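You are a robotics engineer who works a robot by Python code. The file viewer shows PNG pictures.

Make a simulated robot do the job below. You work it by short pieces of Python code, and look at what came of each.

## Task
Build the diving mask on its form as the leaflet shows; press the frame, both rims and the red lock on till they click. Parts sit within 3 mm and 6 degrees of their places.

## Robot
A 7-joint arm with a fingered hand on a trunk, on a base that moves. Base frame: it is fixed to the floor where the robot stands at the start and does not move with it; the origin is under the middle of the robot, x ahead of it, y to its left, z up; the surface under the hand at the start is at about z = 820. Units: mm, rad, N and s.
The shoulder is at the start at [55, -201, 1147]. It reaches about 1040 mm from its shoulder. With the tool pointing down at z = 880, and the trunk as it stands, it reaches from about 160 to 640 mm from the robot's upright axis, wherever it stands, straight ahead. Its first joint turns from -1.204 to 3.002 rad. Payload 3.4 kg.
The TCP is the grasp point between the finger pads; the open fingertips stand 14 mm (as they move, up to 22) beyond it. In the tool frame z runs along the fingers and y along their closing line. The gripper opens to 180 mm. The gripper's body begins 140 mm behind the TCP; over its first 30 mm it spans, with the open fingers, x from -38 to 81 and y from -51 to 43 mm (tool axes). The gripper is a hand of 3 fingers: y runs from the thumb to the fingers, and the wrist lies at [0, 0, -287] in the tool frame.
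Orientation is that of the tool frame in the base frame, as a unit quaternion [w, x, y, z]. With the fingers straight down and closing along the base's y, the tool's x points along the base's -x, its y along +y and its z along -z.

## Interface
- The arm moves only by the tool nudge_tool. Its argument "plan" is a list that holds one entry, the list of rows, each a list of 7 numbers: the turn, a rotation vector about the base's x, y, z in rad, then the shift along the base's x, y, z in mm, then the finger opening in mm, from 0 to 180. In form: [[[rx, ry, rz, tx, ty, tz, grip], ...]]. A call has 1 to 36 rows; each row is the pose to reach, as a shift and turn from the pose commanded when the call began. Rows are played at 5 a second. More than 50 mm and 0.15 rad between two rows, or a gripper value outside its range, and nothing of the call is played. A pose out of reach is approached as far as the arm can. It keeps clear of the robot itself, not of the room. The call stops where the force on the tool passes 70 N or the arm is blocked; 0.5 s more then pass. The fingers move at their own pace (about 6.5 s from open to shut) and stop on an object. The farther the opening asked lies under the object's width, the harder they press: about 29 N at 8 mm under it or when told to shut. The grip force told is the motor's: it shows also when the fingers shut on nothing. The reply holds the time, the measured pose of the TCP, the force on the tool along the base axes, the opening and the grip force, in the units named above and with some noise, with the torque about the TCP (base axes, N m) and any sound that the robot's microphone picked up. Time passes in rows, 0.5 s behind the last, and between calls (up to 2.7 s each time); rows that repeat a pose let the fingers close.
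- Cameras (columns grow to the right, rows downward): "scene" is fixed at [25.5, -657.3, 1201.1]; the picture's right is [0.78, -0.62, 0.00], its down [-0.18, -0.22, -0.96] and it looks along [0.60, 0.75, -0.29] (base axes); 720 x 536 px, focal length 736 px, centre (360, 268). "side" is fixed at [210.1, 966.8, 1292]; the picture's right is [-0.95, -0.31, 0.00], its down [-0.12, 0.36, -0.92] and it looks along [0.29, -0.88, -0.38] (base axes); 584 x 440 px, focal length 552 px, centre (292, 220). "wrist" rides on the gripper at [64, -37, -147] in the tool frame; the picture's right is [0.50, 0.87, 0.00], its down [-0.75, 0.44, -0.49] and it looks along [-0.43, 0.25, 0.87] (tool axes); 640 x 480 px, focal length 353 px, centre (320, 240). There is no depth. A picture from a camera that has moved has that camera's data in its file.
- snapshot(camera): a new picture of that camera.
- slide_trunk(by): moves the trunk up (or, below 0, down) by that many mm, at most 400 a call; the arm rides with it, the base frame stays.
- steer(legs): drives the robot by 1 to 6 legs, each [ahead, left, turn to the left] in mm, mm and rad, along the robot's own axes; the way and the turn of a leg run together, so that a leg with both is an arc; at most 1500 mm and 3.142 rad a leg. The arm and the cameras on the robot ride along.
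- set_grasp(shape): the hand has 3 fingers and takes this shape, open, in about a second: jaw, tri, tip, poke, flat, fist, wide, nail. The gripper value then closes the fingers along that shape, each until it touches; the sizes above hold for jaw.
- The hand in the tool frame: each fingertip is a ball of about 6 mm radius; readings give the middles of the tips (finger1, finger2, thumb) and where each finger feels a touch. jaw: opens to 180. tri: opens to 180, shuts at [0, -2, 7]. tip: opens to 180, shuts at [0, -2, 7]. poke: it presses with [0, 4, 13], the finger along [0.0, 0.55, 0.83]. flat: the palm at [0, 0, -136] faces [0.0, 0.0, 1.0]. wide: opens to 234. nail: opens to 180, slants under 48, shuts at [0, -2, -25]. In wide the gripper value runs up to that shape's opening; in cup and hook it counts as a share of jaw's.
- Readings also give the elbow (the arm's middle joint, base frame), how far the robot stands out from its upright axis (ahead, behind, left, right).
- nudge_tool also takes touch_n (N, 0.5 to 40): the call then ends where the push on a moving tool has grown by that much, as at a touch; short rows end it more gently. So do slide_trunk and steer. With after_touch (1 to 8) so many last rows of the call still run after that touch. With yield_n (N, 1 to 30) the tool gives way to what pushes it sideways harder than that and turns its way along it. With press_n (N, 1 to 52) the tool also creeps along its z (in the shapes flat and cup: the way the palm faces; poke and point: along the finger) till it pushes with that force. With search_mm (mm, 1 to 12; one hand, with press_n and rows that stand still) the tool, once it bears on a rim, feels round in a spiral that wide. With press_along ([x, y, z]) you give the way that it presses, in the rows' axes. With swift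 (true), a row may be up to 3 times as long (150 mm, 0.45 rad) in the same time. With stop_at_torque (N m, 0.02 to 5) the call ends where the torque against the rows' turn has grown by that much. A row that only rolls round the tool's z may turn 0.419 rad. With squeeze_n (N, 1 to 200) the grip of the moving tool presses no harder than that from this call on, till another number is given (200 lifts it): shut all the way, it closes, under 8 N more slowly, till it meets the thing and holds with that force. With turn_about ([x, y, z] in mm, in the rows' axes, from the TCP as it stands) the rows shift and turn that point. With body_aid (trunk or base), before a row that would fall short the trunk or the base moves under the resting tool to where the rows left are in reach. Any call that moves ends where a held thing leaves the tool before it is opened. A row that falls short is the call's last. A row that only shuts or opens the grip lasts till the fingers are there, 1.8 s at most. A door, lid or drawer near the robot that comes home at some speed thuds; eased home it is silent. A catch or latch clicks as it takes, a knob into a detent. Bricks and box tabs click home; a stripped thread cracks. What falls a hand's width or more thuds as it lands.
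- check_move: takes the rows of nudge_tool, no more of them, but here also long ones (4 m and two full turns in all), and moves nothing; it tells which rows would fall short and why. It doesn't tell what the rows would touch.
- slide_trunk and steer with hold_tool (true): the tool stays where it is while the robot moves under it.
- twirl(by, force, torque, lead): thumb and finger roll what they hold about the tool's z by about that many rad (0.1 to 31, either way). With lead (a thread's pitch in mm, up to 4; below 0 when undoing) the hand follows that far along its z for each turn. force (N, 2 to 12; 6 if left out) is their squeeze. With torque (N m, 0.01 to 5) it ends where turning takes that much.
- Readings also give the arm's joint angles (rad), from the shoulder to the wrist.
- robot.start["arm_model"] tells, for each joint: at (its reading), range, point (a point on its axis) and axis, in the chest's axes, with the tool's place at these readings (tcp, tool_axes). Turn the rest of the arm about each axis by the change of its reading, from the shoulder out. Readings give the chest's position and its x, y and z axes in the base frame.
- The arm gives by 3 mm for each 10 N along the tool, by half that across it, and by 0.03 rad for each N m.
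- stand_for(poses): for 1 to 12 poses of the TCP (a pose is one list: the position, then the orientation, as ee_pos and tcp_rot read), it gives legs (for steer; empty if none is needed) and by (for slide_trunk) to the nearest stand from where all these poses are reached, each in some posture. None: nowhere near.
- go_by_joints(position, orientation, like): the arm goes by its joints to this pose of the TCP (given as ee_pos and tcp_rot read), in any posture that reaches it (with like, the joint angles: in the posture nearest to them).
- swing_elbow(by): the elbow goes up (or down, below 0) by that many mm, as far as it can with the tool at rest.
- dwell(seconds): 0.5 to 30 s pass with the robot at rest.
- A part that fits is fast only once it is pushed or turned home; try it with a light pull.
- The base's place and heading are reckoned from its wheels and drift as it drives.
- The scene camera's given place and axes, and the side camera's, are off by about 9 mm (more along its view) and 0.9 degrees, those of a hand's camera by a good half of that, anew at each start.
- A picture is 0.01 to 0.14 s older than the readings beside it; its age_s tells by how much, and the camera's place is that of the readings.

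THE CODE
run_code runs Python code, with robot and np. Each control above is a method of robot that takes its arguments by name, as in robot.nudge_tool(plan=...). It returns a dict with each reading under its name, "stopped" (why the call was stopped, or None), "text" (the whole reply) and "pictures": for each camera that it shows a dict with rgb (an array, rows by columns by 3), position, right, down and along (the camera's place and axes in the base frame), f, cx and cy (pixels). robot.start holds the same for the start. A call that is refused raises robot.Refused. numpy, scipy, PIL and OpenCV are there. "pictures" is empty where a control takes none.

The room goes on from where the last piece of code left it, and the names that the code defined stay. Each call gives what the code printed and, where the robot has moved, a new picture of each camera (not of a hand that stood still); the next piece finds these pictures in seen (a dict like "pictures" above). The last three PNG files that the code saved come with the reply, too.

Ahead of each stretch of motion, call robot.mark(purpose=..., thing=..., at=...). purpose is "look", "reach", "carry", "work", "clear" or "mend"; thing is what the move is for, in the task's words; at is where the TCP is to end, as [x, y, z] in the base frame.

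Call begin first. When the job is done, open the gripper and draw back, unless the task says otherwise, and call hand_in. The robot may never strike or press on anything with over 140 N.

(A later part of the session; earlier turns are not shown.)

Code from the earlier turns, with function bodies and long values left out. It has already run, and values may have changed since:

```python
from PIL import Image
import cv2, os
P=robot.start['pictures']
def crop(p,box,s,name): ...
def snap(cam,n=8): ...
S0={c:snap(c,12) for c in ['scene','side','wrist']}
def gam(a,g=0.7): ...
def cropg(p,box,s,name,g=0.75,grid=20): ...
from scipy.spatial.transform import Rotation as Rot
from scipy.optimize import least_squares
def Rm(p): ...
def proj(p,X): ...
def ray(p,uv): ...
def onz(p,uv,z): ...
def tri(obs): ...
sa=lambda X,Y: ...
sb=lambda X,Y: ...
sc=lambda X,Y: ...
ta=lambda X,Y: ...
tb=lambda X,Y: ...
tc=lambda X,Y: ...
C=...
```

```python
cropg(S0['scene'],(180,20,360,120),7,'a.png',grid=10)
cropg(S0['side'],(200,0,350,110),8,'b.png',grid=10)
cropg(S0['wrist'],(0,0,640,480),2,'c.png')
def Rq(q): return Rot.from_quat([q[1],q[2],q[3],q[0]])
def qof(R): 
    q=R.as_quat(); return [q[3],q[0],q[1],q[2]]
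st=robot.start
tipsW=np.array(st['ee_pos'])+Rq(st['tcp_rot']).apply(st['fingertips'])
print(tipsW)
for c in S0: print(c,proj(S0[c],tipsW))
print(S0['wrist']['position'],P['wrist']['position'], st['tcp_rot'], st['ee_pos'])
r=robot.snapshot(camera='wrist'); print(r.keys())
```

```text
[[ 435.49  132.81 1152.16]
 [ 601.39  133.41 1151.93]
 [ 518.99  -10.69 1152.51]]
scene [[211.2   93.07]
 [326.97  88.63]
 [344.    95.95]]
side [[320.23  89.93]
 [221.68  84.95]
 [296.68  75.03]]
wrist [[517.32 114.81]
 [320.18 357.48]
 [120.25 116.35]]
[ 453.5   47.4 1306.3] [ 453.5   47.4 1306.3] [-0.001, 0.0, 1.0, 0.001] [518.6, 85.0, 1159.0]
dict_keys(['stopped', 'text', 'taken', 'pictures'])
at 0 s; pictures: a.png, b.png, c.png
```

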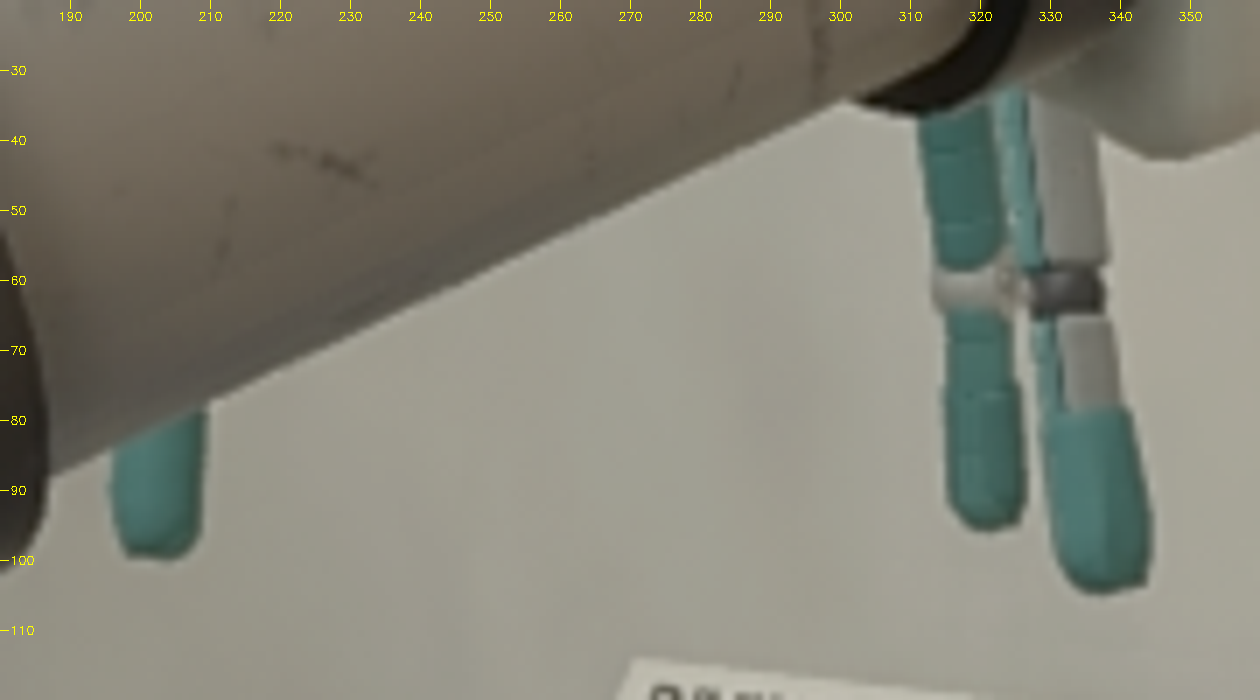

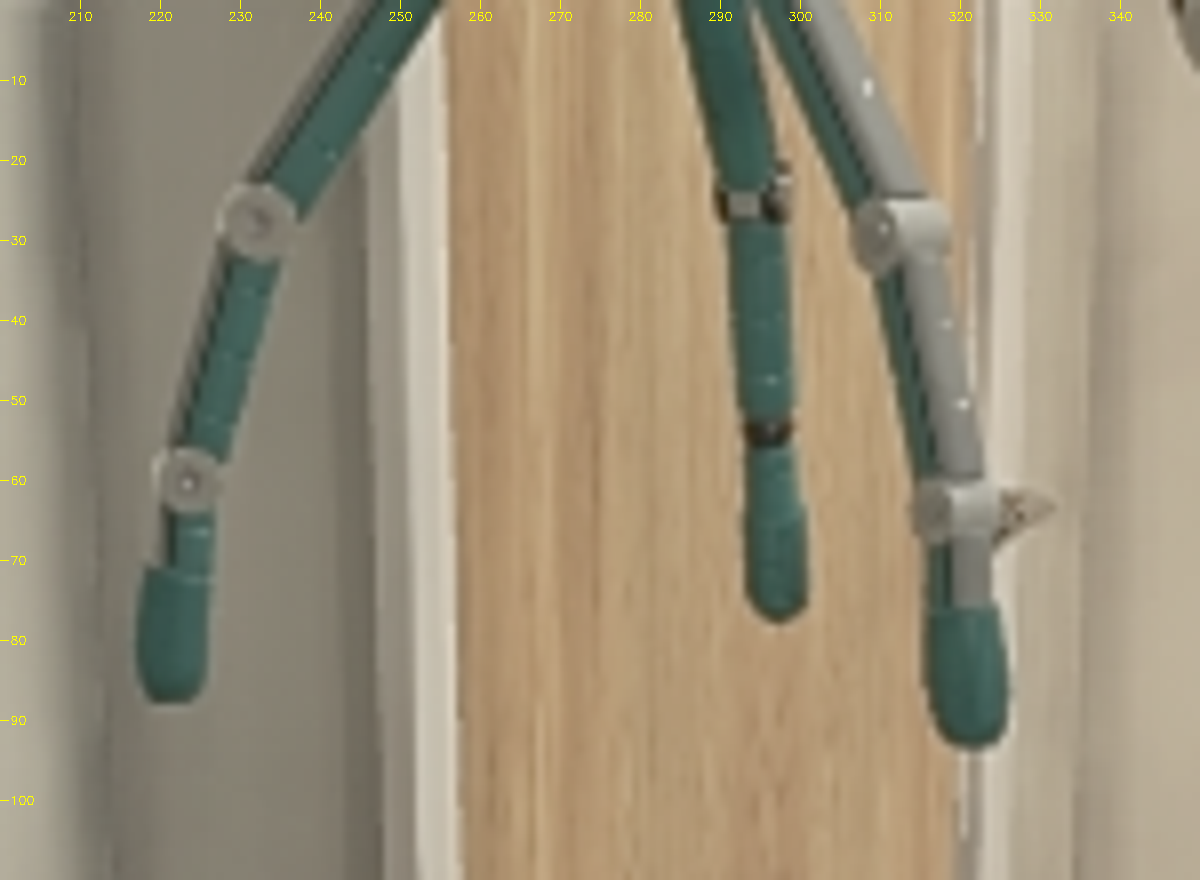

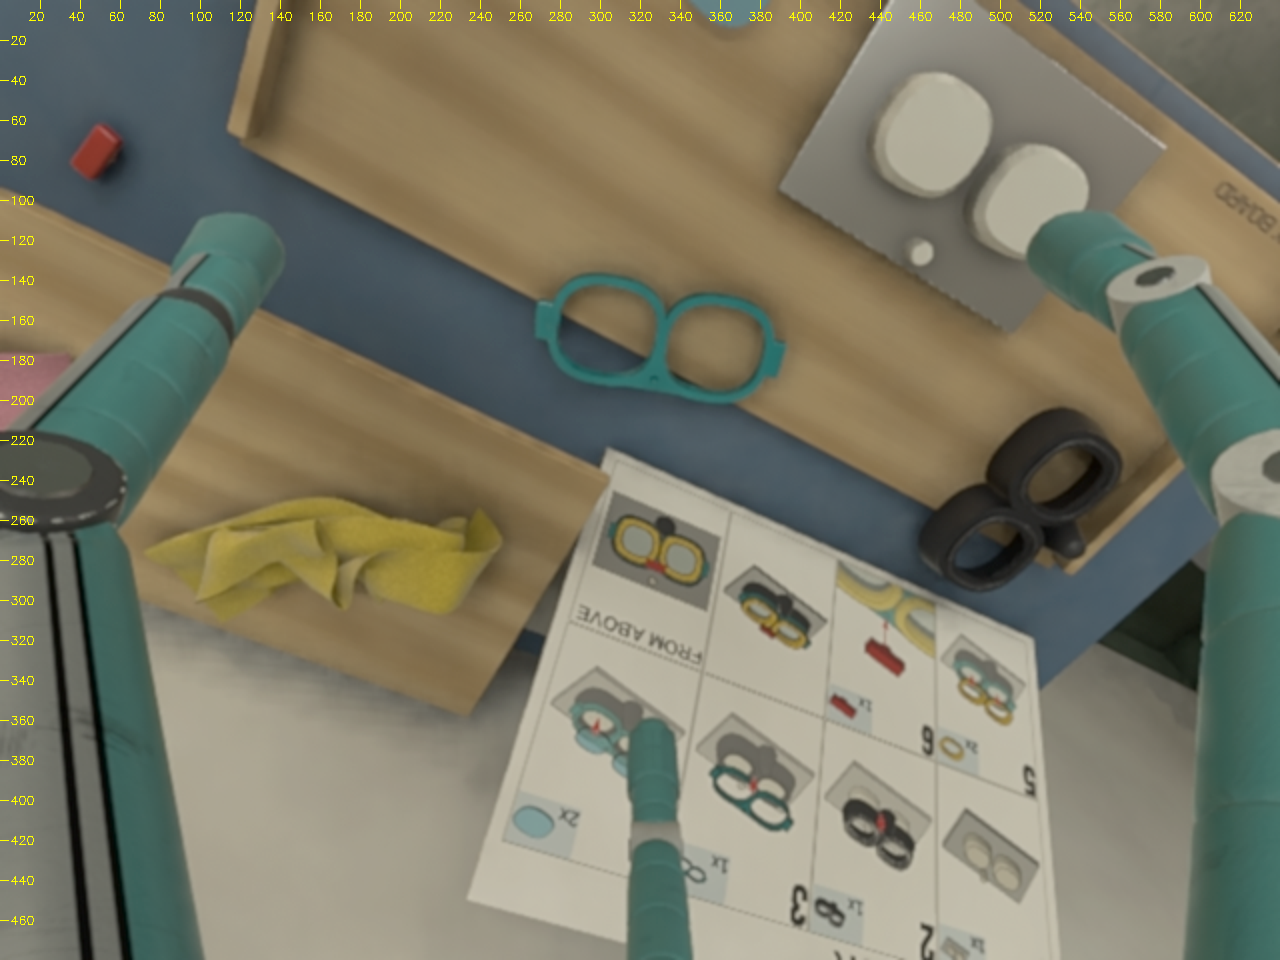

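```python
CAL={c:np.zeros(6) for c in ['scene','side','wrist']}
def ortho(M):
    U,_,V=np.linalg.svd(M); return U@V
def corr(p,cam=None,c=None):
    if cam is None: cam={720:'scene',584:'side',640:'wrist'}[p['rgb'].shape[1]]
    if c is None: c=CAL[cam]
    R=ortho(Rm(p)); q=dict(p)
    q['position']=p['position']+c[:3]@R
    R2=Rot.from_rotvec(c[3:]/1000).as_matrix().T@R
    q['right'],q['down'],q['along']=R2
    return q
V={'scene':S0['scene'],'side':S0['side'],'wrist':S0['wrist']}   # views
camof=lambda v:{720:'scene',584:'side',640:'wrist'}[V[v]['rgb'].shape[1]]
for k in ['rim1','rim2']: C.pop(k,None)
KN=[('scene',tipsW[0],(202.3,94.2),1),('scene',tipsW[1],(321,90.5),1),('scene',tipsW[2],(337.3,98),1),
    ('side',tipsW[0],(320.8,89),1),('side',tipsW[1],(221.6,83.6),1),('side',tipsW[2],(297.2,73.8),1),
    ('wrist',tipsW[0],(528,122),4),('wrist',tipsW[1],(326.5,366.5),2.5),('wrist',tipsW[2],(122,123),4)]
SIG={'lock':1.5,'nose':1.5,'leafTR':1,'leafBR':1,'shelfR':1,'lens1':1,'lens2':1}
def BA(verbose=True):
    names=[k for k in C if len(C[k])>1]
    X0=np.array([tri([(corr(V[v]),uv) for v,uv in C[k].items()]) for k in names])
    cams=['scene','side','wrist']
    def res(x):
        cal={c:x[6*i:6*i+6] for i,c in enumerate(cams)}; X=x[18:].reshape(-1,3)
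        W={v:corr(V[v],c=cal[camof(v)]) for v in V}
        r=[cal['scene']/[5,5,8,9,9,9],cal['side']/[5,5,8,9,9,9],cal['wrist']/[3,3,4,5,5,5]]
        for k,Xk in zip(names,X):
            for v,uv in C[k].items(): r.append((proj(W[v],Xk)-uv)/SIG.get(k,0.6))
        for v,Xk,uv,s in KN: r.append((proj(W[v],Xk)-uv)/s)
        z=np.array([X[names.index(k),2] for k in ['pl_nr','pl_nl','pl_fr','pl_fl']]); r.append((z-z.mean())/0.3)
        return np.concatenate(r)
    s=least_squares(res,np.concatenate([CAL[c] for c in cams]+[X0.ravel()]),loss='soft_l1')
    cov=np.linalg.inv(s.jac.T@s.jac); sd=np.sqrt(np.diag(cov))
    for i,c in enumerate(cams): CAL[c]=s.x[6*i:6*i+6]; print(c,CAL[c],sd[6*i:6*i+6])
    PT={k:s.x[18+3*i:21+3*i] for i,k in enumerate(names)}
    if verbose:
        for i,k in enumerate(names): print(k,PT[k],sd[18+3*i:21+3*i],' '.join('%s%s'%(v,proj(corr(V[v]),PT[k])-uv) for v,uv in C[k].items()))
        for v,Xk,uv,s_ in KN: print(v,proj(corr(V[v]),Xk)-uv)
    return PT
PT=BA()
def top(p,z,x0,x1,y0,y1,s=4,g=0.7,step=20,name=None):
    # picture: up=+x, left=+y
    p=corr(p)
    xs=x1-(np.arange(int((x1-x0)*s))+.5)/s; ys=y1-(np.arange(int((y1-y0)*s))+.5)/s
    Xg,Yg=np.meshgrid(xs,ys,indexing='ij')
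    uv=(proj(p,np.stack([Xg,Yg,np.full_like(Xg,z)],-1))-.5).astype(np.float32)
    im=cv2.remap(gam(p['rgb'],g),uv[...,0],uv[...,1],cv2.INTER_CUBIC)
    if step:
      for x in range(int(np.ceil(x0/step))*step,int(x1),step):
        for y in range(int(np.ceil(y0/step))*step,int(y1),step):
            cv2.drawMarker(im,(int((y1-y)*s),int((x1-x)*s)),(255,0,255),0,4,1)
        cv2.putText(im,str(x),(0,int((x1-x)*s)+4),0,0.4,(255,255,0),1)
      for y in range(int(np.ceil(y0/step))*step,int(y1),step): cv2.putText(im,str(y),(int((y1-y)*s)-12,12),0,0.4,(255,255,0),1)
    if name: Image.fromarray(im).save(name)
    return im
top(S0['wrist'],835,280,800,-300,560,1.6,step=50,name='a.png');
for uv,uv2 in [(ta(453,398),tb(385,622)),(ta(647,488),tb(530,530))]:
    print(onz(corr(S0['scene']),uv,826),onz(corr(S0['side']),uv2,826))
```

```text
scene [ 3.09 -3.29  6.59  1.58  7.27 -8.74] [3.36 3.32 4.92 3.6  3.84 3.29]
side [-1.54  0.24 -2.09 -2.5   0.87 -0.13] [3.24 3.15 5.49 3.18 3.51 4.04]
wrist [-3.24 -3.59  4.17  4.87  1.89  1.47] [1.24 1.38 1.15 4.72 3.61 3.25]
pl_nr [328.81 142.03 841.86] [1.72 2.41 2.  ] scene[-0.3  -0.06] side[-0.32 -0.87]
pl_nl [325.43 331.8  841.94] [1.78 2.32 2.  ] scene[-0.19 -0.05] side[-0.19  0.01] wrist[-0.09 -0.08]
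pl_fr [458.08 146.16 841.98] [1.4  1.56 1.98] scene[0.01 0.  ] side[0.11 0.37] wrist[-0.12  0.04]
pl_fl [453.73 334.36 841.97] [1.64 2.29 2.  ] scene[0.57 0.06] side[-0.37  0.13] wrist[ 0.35 -0.65]
peg [444.54 239.24 859.23] [1.41 1.83 1.94] scene[0.18 0.06] side[-0.01 -0.02] wrist[ 0.15 -0.05]
bossR [391.55 199.9  867.84] [1.46 1.75 1.91] scene[-0.28 -0.17] side[0.47 0.09] wrist[-0.35  0.26]
hole [601.45 142.54 843.3 ] [1.68 1.76 2.26] scene[ 0.06 -0.01] wrist[ 0.05 -0.03]
leafBR [672.03 143.65 824.49] [2.1  1.99 2.5 ] scene[-0.16 -0.21] side[-0.31  0.13] wrist[-0.22 -0.29]
leafTR [ 820.15  151.76 1085.64] [2.67 1.83 1.69] scene[-0.52 -0.37] side[-0.84 -0.26] wrist[-0.35 -0.57]
shelfL [652.89 138.44 909.11] [1.6  1.51 1.8 ] scene[0.06 0.13] side[0.44 0.03] wrist[0.04 0.33]
shelfR [ 664.61 -369.63  909.88] [3.25 2.99 2.5 ] scene[ 0.08 -0.17] side[0.22 0.54]
railR [ 588.76 -145.42  854.34] [1.6  1.84 2.07] scene[ 0.16 -0.03] side[ 0.07 -0.09] wrist[ 0.16 -0.05]
lock [ 647.27 -221.26  830.78] [2.4  2.45 2.73] scene[ 0.19 -0.17] side[-0.34  0.05] wrist[ 0.21 -0.32]
lens1 [380.14  58.4  845.33] [1.86 2.69 2.23] scene[ 0.03 -0.03] side[0.05 0.04]
lens2 [382.19 -41.79 845.49] [1.96 2.73 2.32] scene[ 0.02 -0.02] side[0.04 0.04]
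nose [551.85 474.56 872.12] [2.24 3.25 2.51] scene[-0.04  0.21] side[0.66 0.2 ] wrist[-0.14  1.08]
scene [1.03 0.  ]
scene [-0.47  0.29]
scene [-0.19  0.61]
side [-0.1  -0.34]
side [0.66 0.04]
side [-0.15 -0.06]
wrist [ 1.6  -0.27]
wrist [-1.44  1.09]
wrist [-0.3   0.67]
[753.18  -6.81 826.  ] [751.24 -11.18 826.  ]
[ 743.86 -111.45  826.  ] [ 740.22 -110.39  826.  ]
at 0 s; pictures: a.png
```

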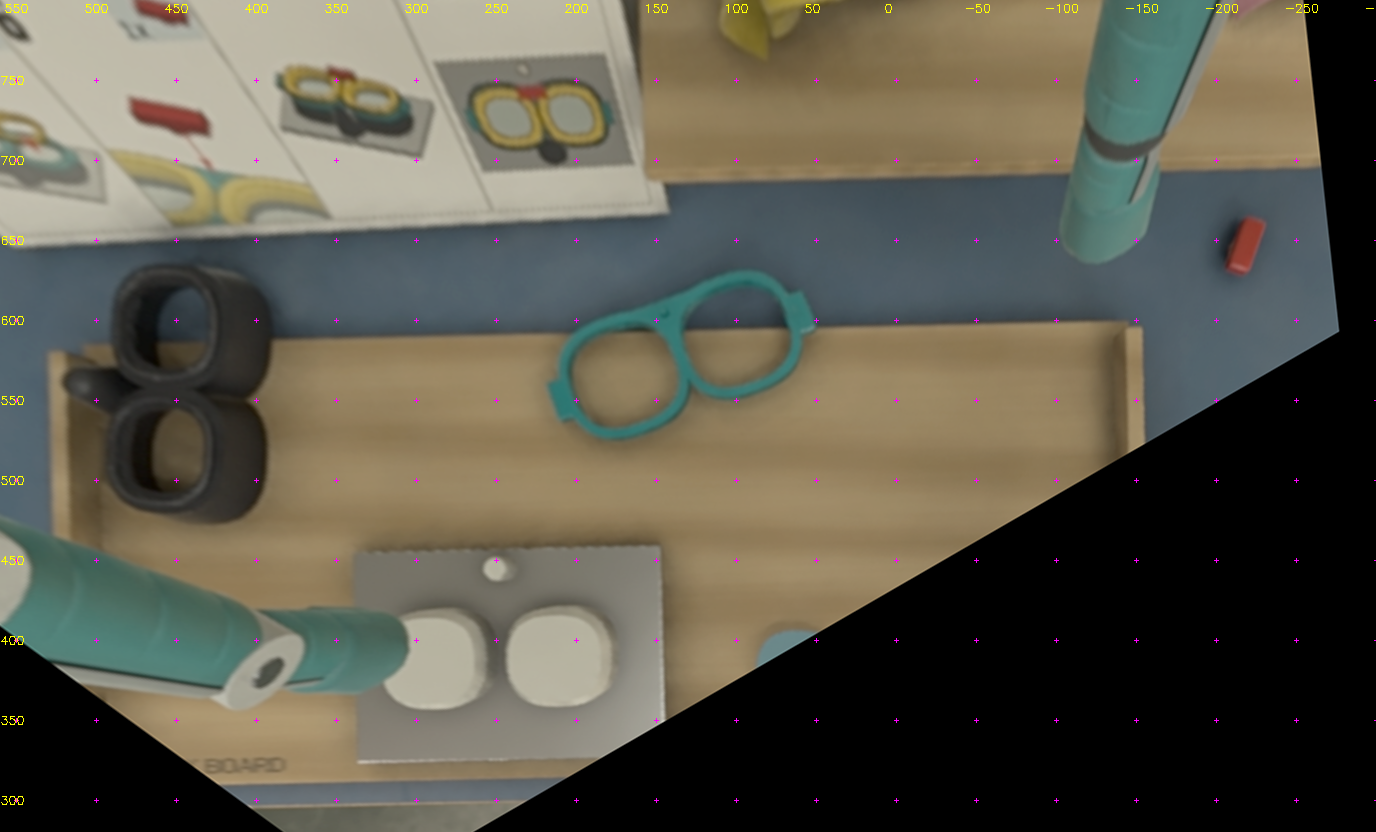

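```python
def hs(ims,name): Image.fromarray(np.hstack(ims)).save(name)
hs([top(S0[c],862,455,645,370,510,3.5,g=0.45) for c in ['wrist','side','scene']],'a.png')
Image.fromarray(np.vstack([top(S0[c],843.5,510,640,35,225,4) for c in ['wrist','side']])).save('b.png')
cropg(S0['side'],(105,310,245,400),9,'c.png',g=0.45,grid=10)
```

```text
at 0 s; pictures: a.png, b.png, c.png
```

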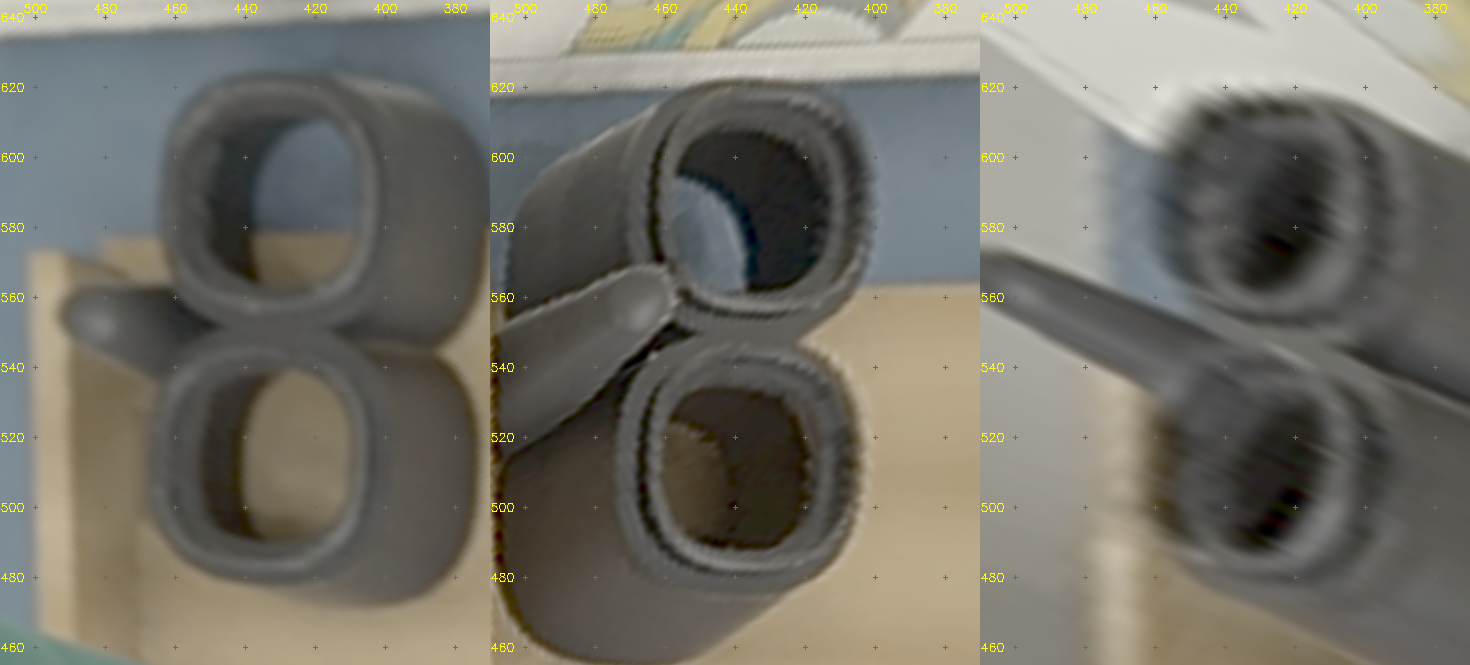

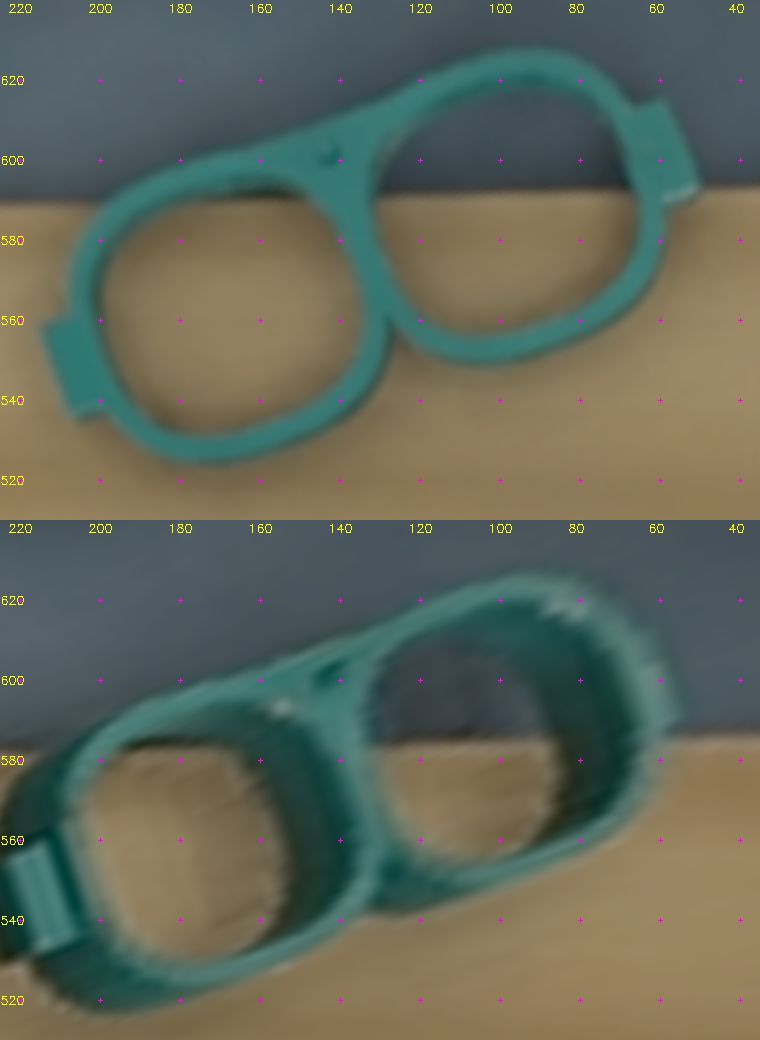

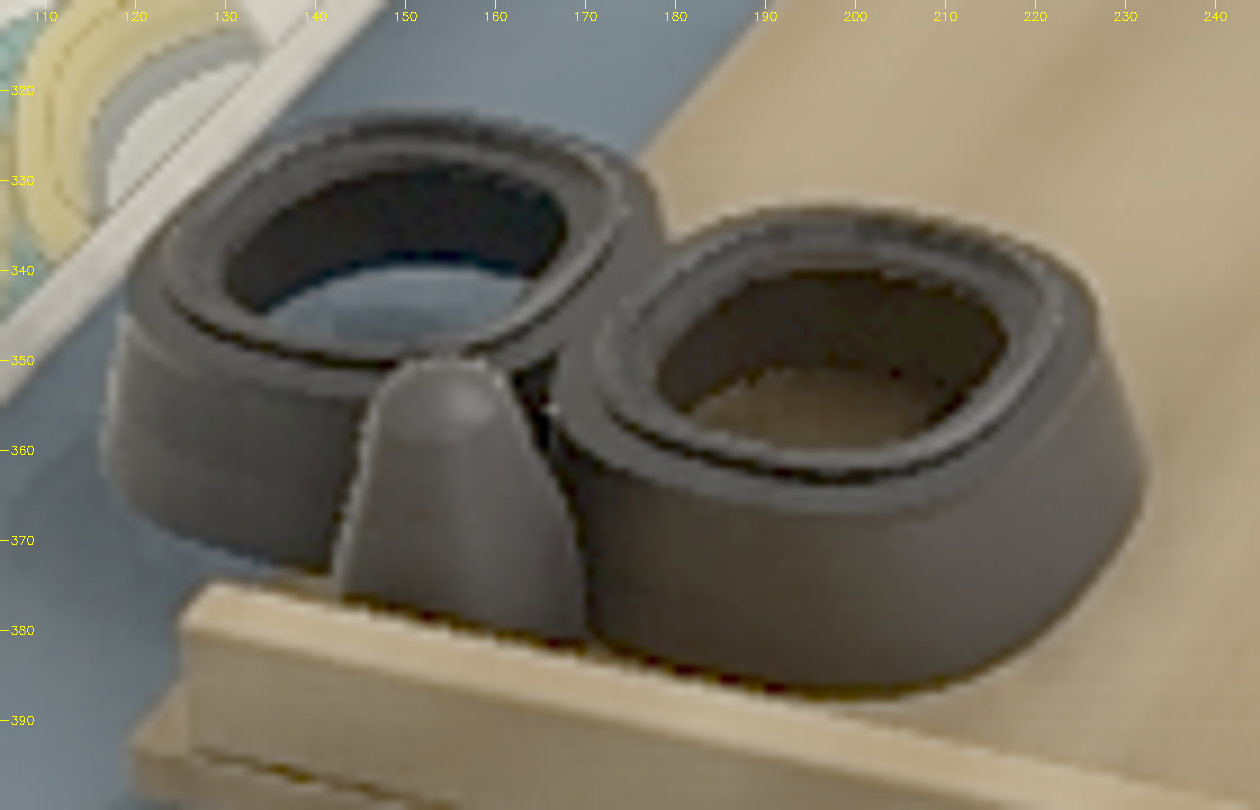

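```python
R0=Rot.from_matrix(np.diag([-1.,1,-1]))
def Ry(psi): return Rot.from_euler('z',psi,degrees=True)*R0
def pose(p,R): return [float(a) for a in list(p)+qof(R)]
Rpoke=Rot.from_euler('y',-32,degrees=True)*Ry(-90)
print(Rpoke.as_matrix())
PS=[pose([551,455,850],Ry(-2.5)),pose([551,455,940],Ry(-2.5)),pose([371,238,860],Ry(91)),pose([371,238,940],Ry(91)),pose([565,128,845],Ry(110)),pose([380,58,850],Ry(90)),pose([382,-42,850],Ry(90)),pose([647,-221,835],Ry(0)),pose([590,-300,835],Ry(0)),pose([735,-10,840],Rpoke),pose([700,-270,840],Rpoke)]
print(robot.stand_for(poses=PS)['text'])
print(robot.stand_for(poses=PS[:2])['text'])
print(robot.stand_for(poses=PS[2:])['text'])
print(robot.check_move(plan=[[[0,0,0,32,370,-220,130],[0,0,0,32,370,-310,130]]])['text'])
sc_=corr(S0['scene']); sd_=corr(S0['side'])
print('table near edge',onz(sc_,[(0,300),(268,536)],820),onz(sd_,[(420,193),(363,440)],820))
print('table right end',onz(sc_,[(607,534),(719,455)],820),onz(sd_,[(420,193),(258,177)],820))
print('supports',onz(sc_,[ta(190,330),ta(1305,765)],820))
print('board',onz(sc_,[ta(444,617),(254,486),(25,301)],832))
cropg(S0['side'],(330,150,584,440),4,'a.png',g=0.5)
top(S0['scene'],829,560,820,-400,60,3,g=0.6,name='b.png');
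```

```text
[[-0.    0.85  0.53]
 [ 1.    0.    0.  ]
 [-0.    0.53 -0.85]]
legs: [[0.0, 225.0, 0.0]]
by: -100.0
legs: [[0.0, 300.0, 0.0]]
by: -100.0
legs: []
by: 0.0
would fall short: row 1, 2 (row 1: joint 2 at its end (1 is at the shoulder); short by 168.0 mm and 0.0 rad; no clear posture reaches the last pose from here; it does with the base 141.0 mm ahead and 141.0 to the left; with body_aid the robot looks for a place from which the rows are in reach)
fingertips at the last pose, as now bent (base frame): [[465.0, 504.0, 843.0], [631.0, 504.0, 843.0], [548.0, 360.0, 843.0]]
table near edge [[ 281.43  552.1   820.  ]
 [ 300.38 -206.72  820.  ]] [[ 308.06 -378.76  820.  ]
 [ 282.97  484.39  820.  ]]
table right end [[ 522.73 -377.19  820.  ]
 [ 721.   -373.87  820.  ]] [[ 308.06 -378.76  820.  ]
 [ 743.82 -372.71  820.  ]]
supports [[ 732.81  127.78  820.  ]
 [ 748.23 -354.1   820.  ]]
board [[ 598.81 -146.74  832.  ]
 [ 319.45 -153.56  832.  ]
 [ 302.23  486.79  832.  ]]
at 0 s; pictures: scene, wrist, side, a.png, b.png
```

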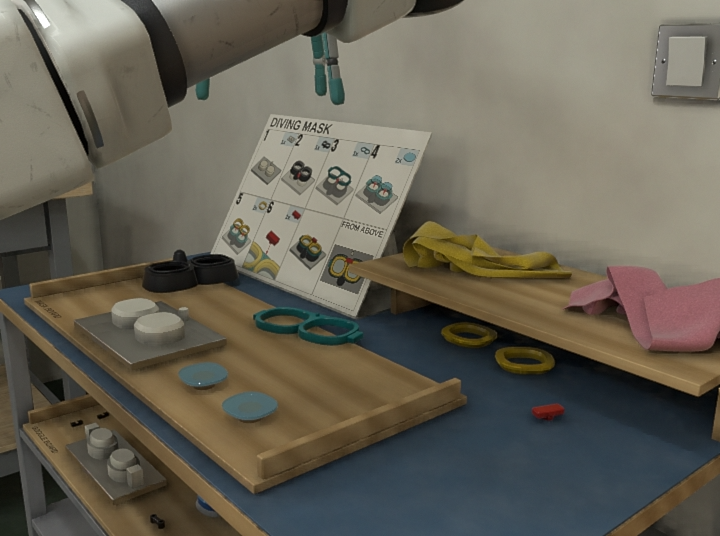

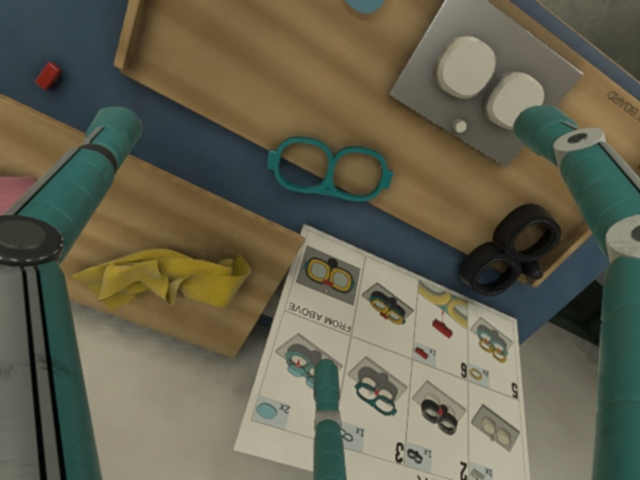

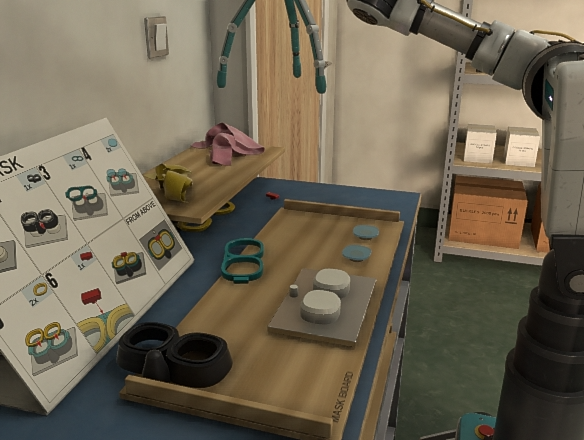

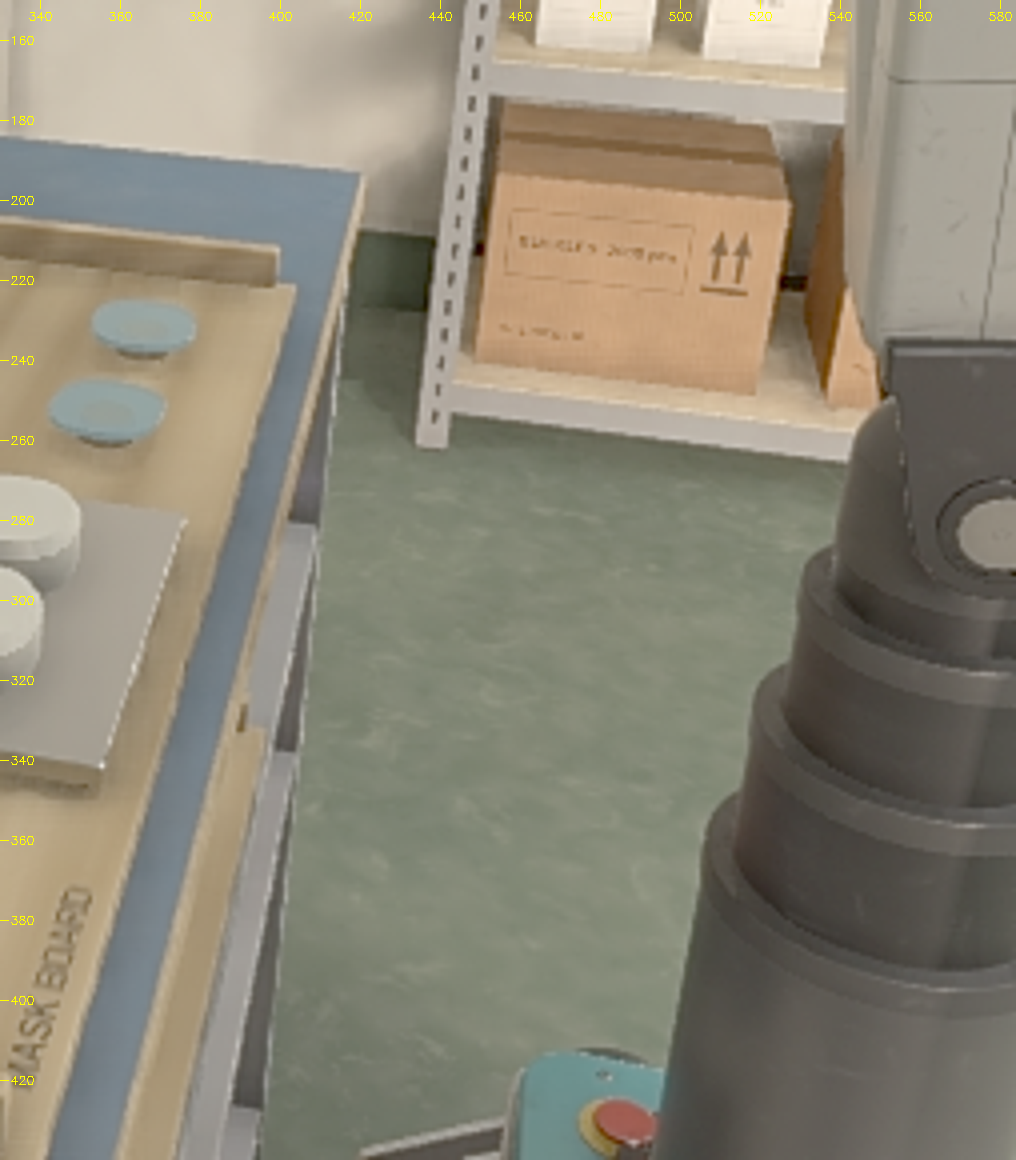

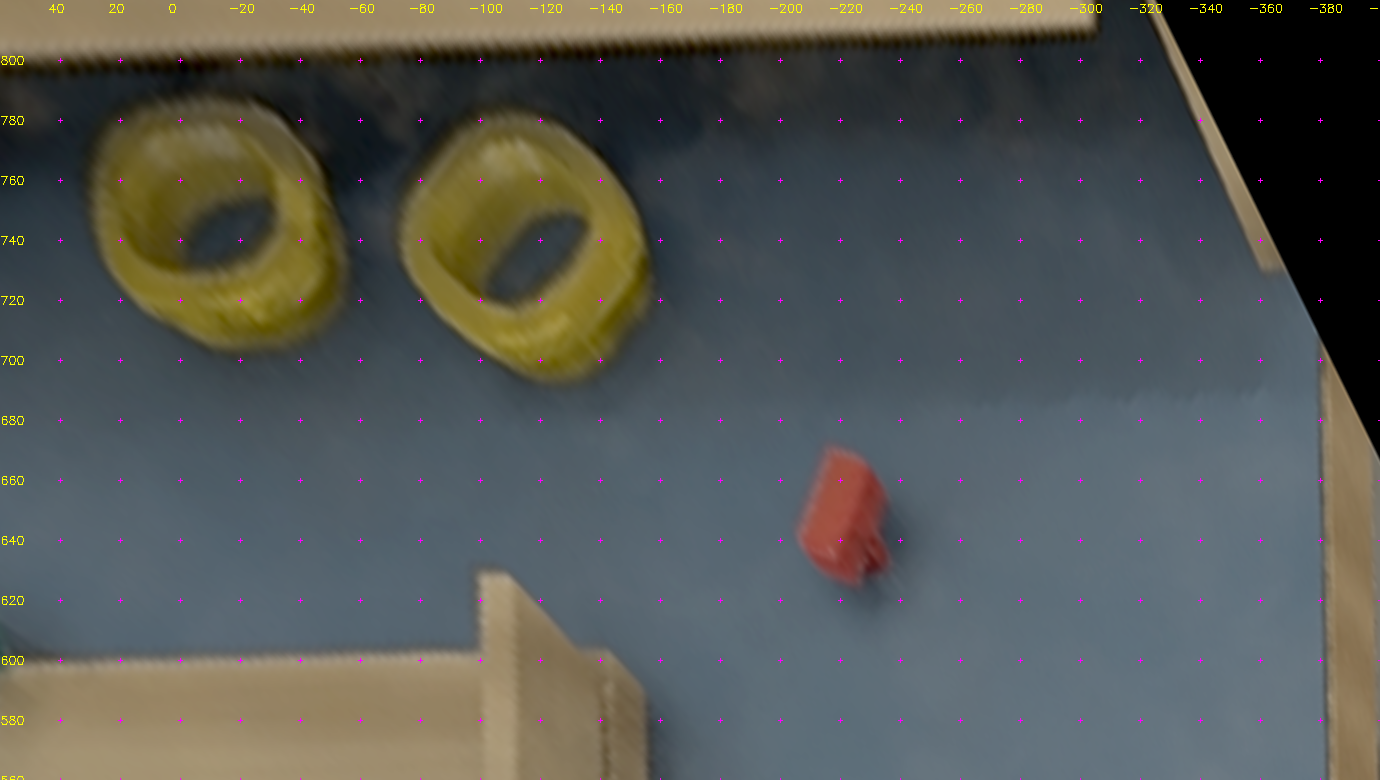

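```python
AM=robot.start['arm_model']; AT=np.array(AM['at']); RG=np.array(AM['range']); AP=np.array(AM['point']); AX=np.array(AM['axis']); AX/=np.linalg.norm(AX,axis=1)[:,None]
TA=ortho(np.array(AM['tool_axes']).T)
def fk(q):
    R=np.eye(3);t=np.zeros(3);pts=[]
    for i in range(7):
        pts.append(R@AP[i]+t)
        Ri=Rot.from_rotvec(AX[i]*(q[i]-AT[i])).as_matrix()
        t=R@(AP[i]-Ri@AP[i])+t; R=R@Ri
    return R@np.array(AM['tcp'])+t,R@TA,np.array(pts)
CP=np.array(st['chest position']);CA=ortho(np.array(st['chest axes']).T)
p,R,pts=fk(np.array(st['joint angles']));print(CP+CA@p,CA@R,CP+pts@CA.T)
def ik(p,R,cp,ca,q0):
    pl=ca.T@(np.array(p)-cp);Rl=ca.T@R.as_matrix()
    mid=RG.mean(1);hw=(RG[:,1]-RG[:,0])/2
    def res(q):
        a,b,_=fk(q); return np.concatenate([(a-pl),300*Rot.from_matrix(b@Rl.T).as_rotvec(),1.0*((q-mid)/hw)**4])
    s=least_squares(res,np.clip(q0,RG[:,0]+.01,RG[:,1]-.01),bounds=(RG[:,0],RG[:,1]),max_nfev=150)
    return s.x,np.linalg.norm(s.fun[:6]),np.min(np.minimum(s.x-RG[:,0],RG[:,1]-s.x)),cp+ca@fk(s.x)[2][3]
for dy,dz in [(250,0),(300,0),(300,-80),(350,0)]:
    print(dy,dz)
    for ps in PS:
        q,e,m,el=ik(ps[:3],Rq(ps[3:]),CP+[-8,dy,dz],CA,np.array([1.2,0.4,-1.2,1.4,1.6,-1.5,0]))
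        print('  ',ps[:3],q,round(e,1),round(m,2),el.round())
```

```text
[ 513.38   86.67 1161.18] [[-1. -0.  0.]
 [-0.  1. -0.]
 [-0. -0. -1.]] [[  56.23 -126.4  1146.17]
 [  56.25 -201.4  1146.23]
 [ 163.8  -218.39 1184.42]
 [ 414.72 -229.   1287.  ]
 [ 445.1  -131.1  1345.72]
 [ 512.6    87.24 1448.39]
 [ 512.73   87.09 1393.37]]
250 0
   [551.0, 455.0, 850.0] [ 1.78 -0.08 -1.7   1.44  1.68 -1.45 -0.03] 0.0 0.33 [ 428.  110. 1177.]
   [551.0, 455.0, 940.0] [ 1.96 -0.08 -1.67  1.4   1.85 -1.5  -0.06] 0.0 0.32 [ 416.  112. 1244.]
   [371.0, 238.0, 860.0] [ 1.92  0.54 -1.78  2.46  1.63 -1.36 -1.27] 0.0 0.06 [ 386. -123. 1218.]
   [371.0, 238.0, 940.0] [ 2.12  0.55 -1.69  2.42  1.9  -1.37 -1.34] 0.0 0.09 [ 363. -125. 1288.]
   [565.0, 128.0, 845.0] [ 1.81  0.7  -1.76  1.96  1.62 -1.44 -2.24] 0.0 0.55 [ 361. -175. 1178.]
   [380.0, 58.0, 850.0] [ 2.55  0.77 -2.57  2.51  1.75 -0.94 -1.77] 16.8 0.0 [ 257. -206. 1347.]
   [382.0, -42.0, 850.0] [ 2.57  1.25 -2.57  2.51  1.62 -1.29 -2.02] 7.3 0.0 [ 157. -311. 1235.]
   [647.0, -221.0, 835.0] [ 1.72  1.01 -1.68  1.38  1.6  -1.49 -1.2 ] 0.0 0.52 [ 281. -259. 1150.]
   [590.0, -300.0, 835.0] [ 1.7   1.19 -1.64  1.45  1.58 -1.51 -1.31] 0.0 0.5 [ 222. -296. 1145.]
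   [735.0, -10.0, 840.0] [ 1.38  0.92 -1.41  1.85  0.9  -1.21  1.02] 0.0 0.66 [ 295. -239. 1072.]
   [700.0, -270.0, 840.0] [ 1.15  1.26 -1.1   1.66  1.18 -1.03  0.44] 0.0 0.85 [ 182. -308. 1084.]
300 0
   [551.0, 455.0, 850.0] [ 1.81  0.05 -1.73  1.58  1.69 -1.42 -0.02] 0.0 0.45 [ 432.  110. 1187.]
   [551.0, 455.0, 940.0] [ 1.98  0.05 -1.7   1.55  1.87 -1.47 -0.06] 0.0 0.45 [ 419.  112. 1254.]
   [371.0, 238.0, 860.0] [ 2.67  0.18 -2.5   2.51  1.98 -0.52 -1.56] 0.1 0.0 [ 281.   49. 1450.]
   [371.0, 238.0, 940.0] [ 2.14  0.7  -1.71  2.49  1.9  -1.4  -1.42] 0.0 0.02 [ 334. -125. 1278.]
   [565.0, 128.0, 845.0] [ 1.8   0.81 -1.75  1.98  1.61 -1.45 -2.32] 0.0 0.53 [ 336. -158. 1174.]
   [380.0, 58.0, 850.0] [ 2.55  1.01 -2.57  2.51  1.69 -1.12 -1.89] 15.4 0.0 [ 211. -219. 1293.]
   [382.0, -42.0, 850.0] [ 1.49  1.51 -1.4   2.49  1.54 -1.56 -2.16] 0.0 0.02 [ 104. -283. 1141.]
   [647.0, -221.0, 835.0] [ 1.71  1.01 -1.67  1.26  1.61 -1.5  -1.33] 0.0 0.51 [ 279. -211. 1148.]
   [590.0, -300.0, 835.0] [ 1.69  1.17 -1.64  1.29  1.59 -1.51 -1.45] 0.0 0.5 [ 226. -244. 1144.]
   [735.0, -10.0, 840.0] [ 1.33  0.99 -1.33  1.83  0.93 -1.18  0.91] 0.0 0.68 [ 272. -206. 1069.]
   [700.0, -270.0, 840.0] [ 1.13  1.26 -1.04  1.54  1.26 -1.02  0.28] 0.0 0.97 [ 180. -259. 1083.]
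300 -80
   [551.0, 455.0, 850.0] [ 1.96  0.05 -1.7   1.56  1.85 -1.46 -0.05] 0.0 0.45 [ 421.  112. 1167.]
   [551.0, 455.0, 940.0] [ 2.12  0.03 -1.66  1.47  2.   -1.54 -0.12] 0.0 0.43 [ 400.  119. 1223.]
   [371.0, 238.0, 860.0] [ 2.14  0.7  -1.71  2.49  1.9  -1.4  -1.42] 0.0 0.02 [ 334. -125. 1198.]
   [371.0, 238.0, 940.0] [ 2.27  0.7  -1.59  2.39  2.13 -1.49 -1.49] 0.0 0.12 [ 312. -125. 1239.]
   [565.0, 128.0, 845.0] [ 1.98  0.8  -1.76  1.97  1.77 -1.52 -2.35] 0.0 0.49 [ 329. -155. 1145.]
   [380.0, 58.0, 850.0] [ 2.82  0.98 -2.57  2.51  1.97 -1.19 -1.99] 7.5 0.0 [ 170. -210. 1263.]
   [382.0, -42.0, 850.0] [ 1.89  1.49 -1.52  2.47  1.78 -1.71 -2.15] 0.0 0.04 [ 109. -282. 1080.]
   [647.0, -221.0, 835.0] [ 1.91  1.   -1.77  1.24  1.69 -1.59 -1.34] 0.0 0.41 [ 279. -208. 1111.]
   [590.0, -300.0, 835.0] [ 1.92  1.16 -1.76  1.28  1.65 -1.62 -1.46] 0.0 0.39 [ 227. -242. 1102.]
   [735.0, -10.0, 840.0] [ 1.56  1.01 -1.43  1.86  1.09 -1.25  0.9 ] 0.0 0.66 [ 278. -211. 1041.]
   [700.0, -270.0, 840.0] [ 1.34  1.28 -1.1   1.56  1.33 -1.16  0.27] 0.0 0.85 [ 183. -262. 1032.]
350 0
   [551.0, 455.0, 850.0] [ 1.83  0.18 -1.75  1.7   1.69 -1.4  -0.02] 0.0 0.58 [ 430.  111. 1193.]
   [551.0, 455.0, 940.0] [ 2.    0.17 -1.72  1.67  1.87 -1.45 -0.07] 0.0 0.55 [ 416.  114. 1259.]
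   [371.0, 238.0, 860.0] [ 2.67  0.32 -2.57  2.51  1.98 -0.6  -1.69] 12.2 0.0 [ 278.   45. 1439.]
   [371.0, 238.0, 940.0] [ 2.84  0.45 -2.44  2.51  2.23 -0.8  -1.84] 0.1 0.0 [ 216.    2. 1462.]
   [565.0, 128.0, 845.0] [ 1.8   0.91 -1.74  1.99  1.6  -1.47 -2.42] 0.0 0.53 [ 309. -135. 1169.]
   [380.0, 58.0, 850.0] [ 2.57  1.25 -2.57  2.51  1.63 -1.3  -2.02] 8.7 0.0 [ 156. -211. 1235.]
   [382.0, -42.0, 850.0] [ 0.09  1.89 -0.16  2.43  1.65 -1.2  -2.32] 0.0 0.09 [  83. -218. 1263.]
   [647.0, -221.0, 835.0] [ 1.7   0.99 -1.65  1.09  1.61 -1.5  -1.48] 0.0 0.5 [ 285. -157. 1145.]
   [590.0, -300.0, 835.0] [ 1.68  1.13 -1.63  1.09  1.6  -1.51 -1.61] 0.0 0.5 [ 240. -187. 1143.]
   [735.0, -10.0, 840.0] [ 1.27  1.05 -1.25  1.79  0.98 -1.15  0.79] 0.0 0.73 [ 252. -170. 1067.]
   [700.0, -270.0, 840.0] [ 1.08  1.23 -0.92  1.39  1.31 -1.05  0.11] 0.0 0.96 [ 185. -205. 1074.]
at 0 s; pictures: none, as the robot has not moved
```

```python
for dx,dy,dz in [(-55,260,0),(-70,280,0)]:
    print(dx,dy,dz)
    for ps in PS+[pose([380,58,930],Ry(90)),pose([551,455,1000],Ry(-2.5))]:
        q,e,m,el=ik(ps[:3],Rq(ps[3:]),CP+[dx,dy,dz],CA,np.array([1.8,0.4,-1.7,1.4,1.6,-1.5,0]))
        print('  ',ps[:3],q,round(e,1),round(m,2),el.round())
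```

```text
-55 260 0
   [551.0, 455.0, 850.0] [ 1.76 -0.1  -1.69  1.26  1.68 -1.47 -0.17] 0.0 0.3 [ 380.  130. 1169.]
   [551.0, 455.0, 940.0] [ 1.93 -0.11 -1.67  1.23  1.84 -1.53 -0.2 ] 0.0 0.29 [ 370.  134. 1233.]
   [371.0, 238.0, 860.0] [ 1.9   0.57 -1.78  2.34  1.64 -1.38 -1.41] 0.0 0.17 [ 336. -123. 1212.]
   [371.0, 238.0, 940.0] [ 2.09  0.57 -1.71  2.31  1.88 -1.41 -1.47] 0.0 0.2 [ 316. -123. 1276.]
   [565.0, 128.0, 845.0] [ 1.79  0.65 -1.75  1.79  1.63 -1.44 -2.36] 0.0 0.56 [ 326. -149. 1175.]
   [380.0, 58.0, 850.0] [ 1.82  1.08 -1.74  2.44  1.56 -1.49 -1.79] 0.0 0.07 [ 208. -267. 1167.]
   [382.0, -42.0, 850.0] [ 1.73  1.33 -1.65  2.4   1.55 -1.54 -2.07] 0.0 0.12 [ 126. -307. 1149.]
   [647.0, -221.0, 835.0] [ 1.7   0.85 -1.67  1.09  1.62 -1.5  -1.33] 0.0 0.51 [ 279. -209. 1147.]
   [590.0, -300.0, 835.0] [ 1.7   1.04 -1.66  1.19  1.61 -1.5  -1.42] 0.0 0.51 [ 225. -256. 1146.]
   [735.0, -10.0, 840.0] [ 1.39  0.84 -1.39  1.67  0.94 -1.18  0.91] 0.0 0.83 [ 272. -206. 1069.]
   [700.0, -270.0, 840.0] [ 1.27  1.13 -1.17  1.45  1.22 -1.03  0.34] 0.0 0.98 [ 180. -277. 1080.]
   [380.0, 58.0, 930.0] [ 2.08  1.07 -1.75  2.42  1.81 -1.54 -1.81] 0.0 0.09 [ 200. -264. 1221.]
   [551.0, 455.0, 1000.0] [ 2.03 -0.13 -1.65  1.16  1.93 -1.59 -0.24] 0.0 0.27 [ 358.  142. 1269.]
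-70 280 0
   [551.0, 455.0, 850.0] [ 1.76 -0.07 -1.7   1.26  1.68 -1.47 -0.21] 0.0 0.33 [ 367.  137. 1170.]
   [551.0, 455.0, 940.0] [ 1.93 -0.08 -1.68  1.22  1.84 -1.53 -0.24] 0.0 0.32 [ 357.  142. 1233.]
   [371.0, 238.0, 860.0] [ 1.89  0.62 -1.78  2.33  1.63 -1.4  -1.48] 0.0 0.19 [ 311. -121. 1207.]
   [371.0, 238.0, 940.0] [ 2.09  0.62 -1.73  2.29  1.87 -1.42 -1.53] 0.0 0.22 [ 293. -119. 1270.]
   [565.0, 128.0, 845.0] [ 1.79  0.66 -1.74  1.74  1.63 -1.45 -2.43] 0.0 0.56 [ 308. -133. 1173.]
   [380.0, 58.0, 850.0] [ 1.81  1.11 -1.73  2.4   1.57 -1.49 -1.86] 0.0 0.12 [ 184. -253. 1165.]
   [382.0, -42.0, 850.0] [ 1.73  1.33 -1.64  2.34  1.55 -1.54 -2.14] 0.0 0.18 [ 108. -288. 1149.]
   [647.0, -221.0, 835.0] [ 1.69  0.78 -1.66  0.91  1.62 -1.51 -1.44] 0.0 0.5 [ 283. -169. 1144.]
   [590.0, -300.0, 835.0] [ 1.69  0.97 -1.65  1.02  1.61 -1.51 -1.52] 0.0 0.5 [ 231. -220. 1144.]
   [735.0, -10.0, 840.0] [ 1.39  0.83 -1.36  1.59  0.96 -1.16  0.83] 0.0 0.85 [ 259. -183. 1068.]
   [700.0, -270.0, 840.0] [ 1.29  1.09 -1.16  1.33  1.25 -1.03  0.24] 0.0 0.97 [ 180. -248. 1078.]
   [380.0, 58.0, 930.0] [ 2.07  1.1  -1.76  2.37  1.8  -1.56 -1.89] 0.0 0.14 [ 177. -250. 1216.]
   [551.0, 455.0, 1000.0] [ 2.03 -0.1  -1.67  1.15  1.93 -1.59 -0.28] 0.0 0.3 [ 345.  150. 1269.]
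at 0 s; pictures: none, as the robot has not moved
```

```python
robot.mark(purpose='reach',thing='black mask skirt',at=[551,455,850])
r=robot.steer(legs=[[-60,270,0]]); print(r['text']); last=r
```

```text
clock: 2.5
ee_pos: [454.5, 354.3, 1158.4]
tcp_rot: [-0.002, -0.002, 1.0, 0.001]
wrist_force: [-0.2, -0.4, 0.6]
wrist_torque: [-0.03, 0.0, 0.01]
finger_gap: 179.9
gripper_force: 0.0
shape: jaw
fingertips: [[83.1, 47.8, 7.1], [-82.8, 48.4, 7.0], [-0.4, -95.7, 6.3]]
joint angles: [2.03, 0.148, -1.161, 1.56, 1.937, -2.011, -0.007]
elbow: [353.2, 40.8, 1286.6]
trunk travel left (down, up): [-255.0, 288.0]
robot x, y, heading: [-57.7, 274.8, 0.002]
stands out: [609.0, 269.0, 262.0, 305.0]
chest position: [-22.2, 267.0, 1148.8]
chest axes: [[0.9926, 0.0022, -0.1217], [-0.002, 1.0, 0.0018], [0.1217, -0.0015, 0.9926]]
at 3 s; pictures: scene, wrist, side
```

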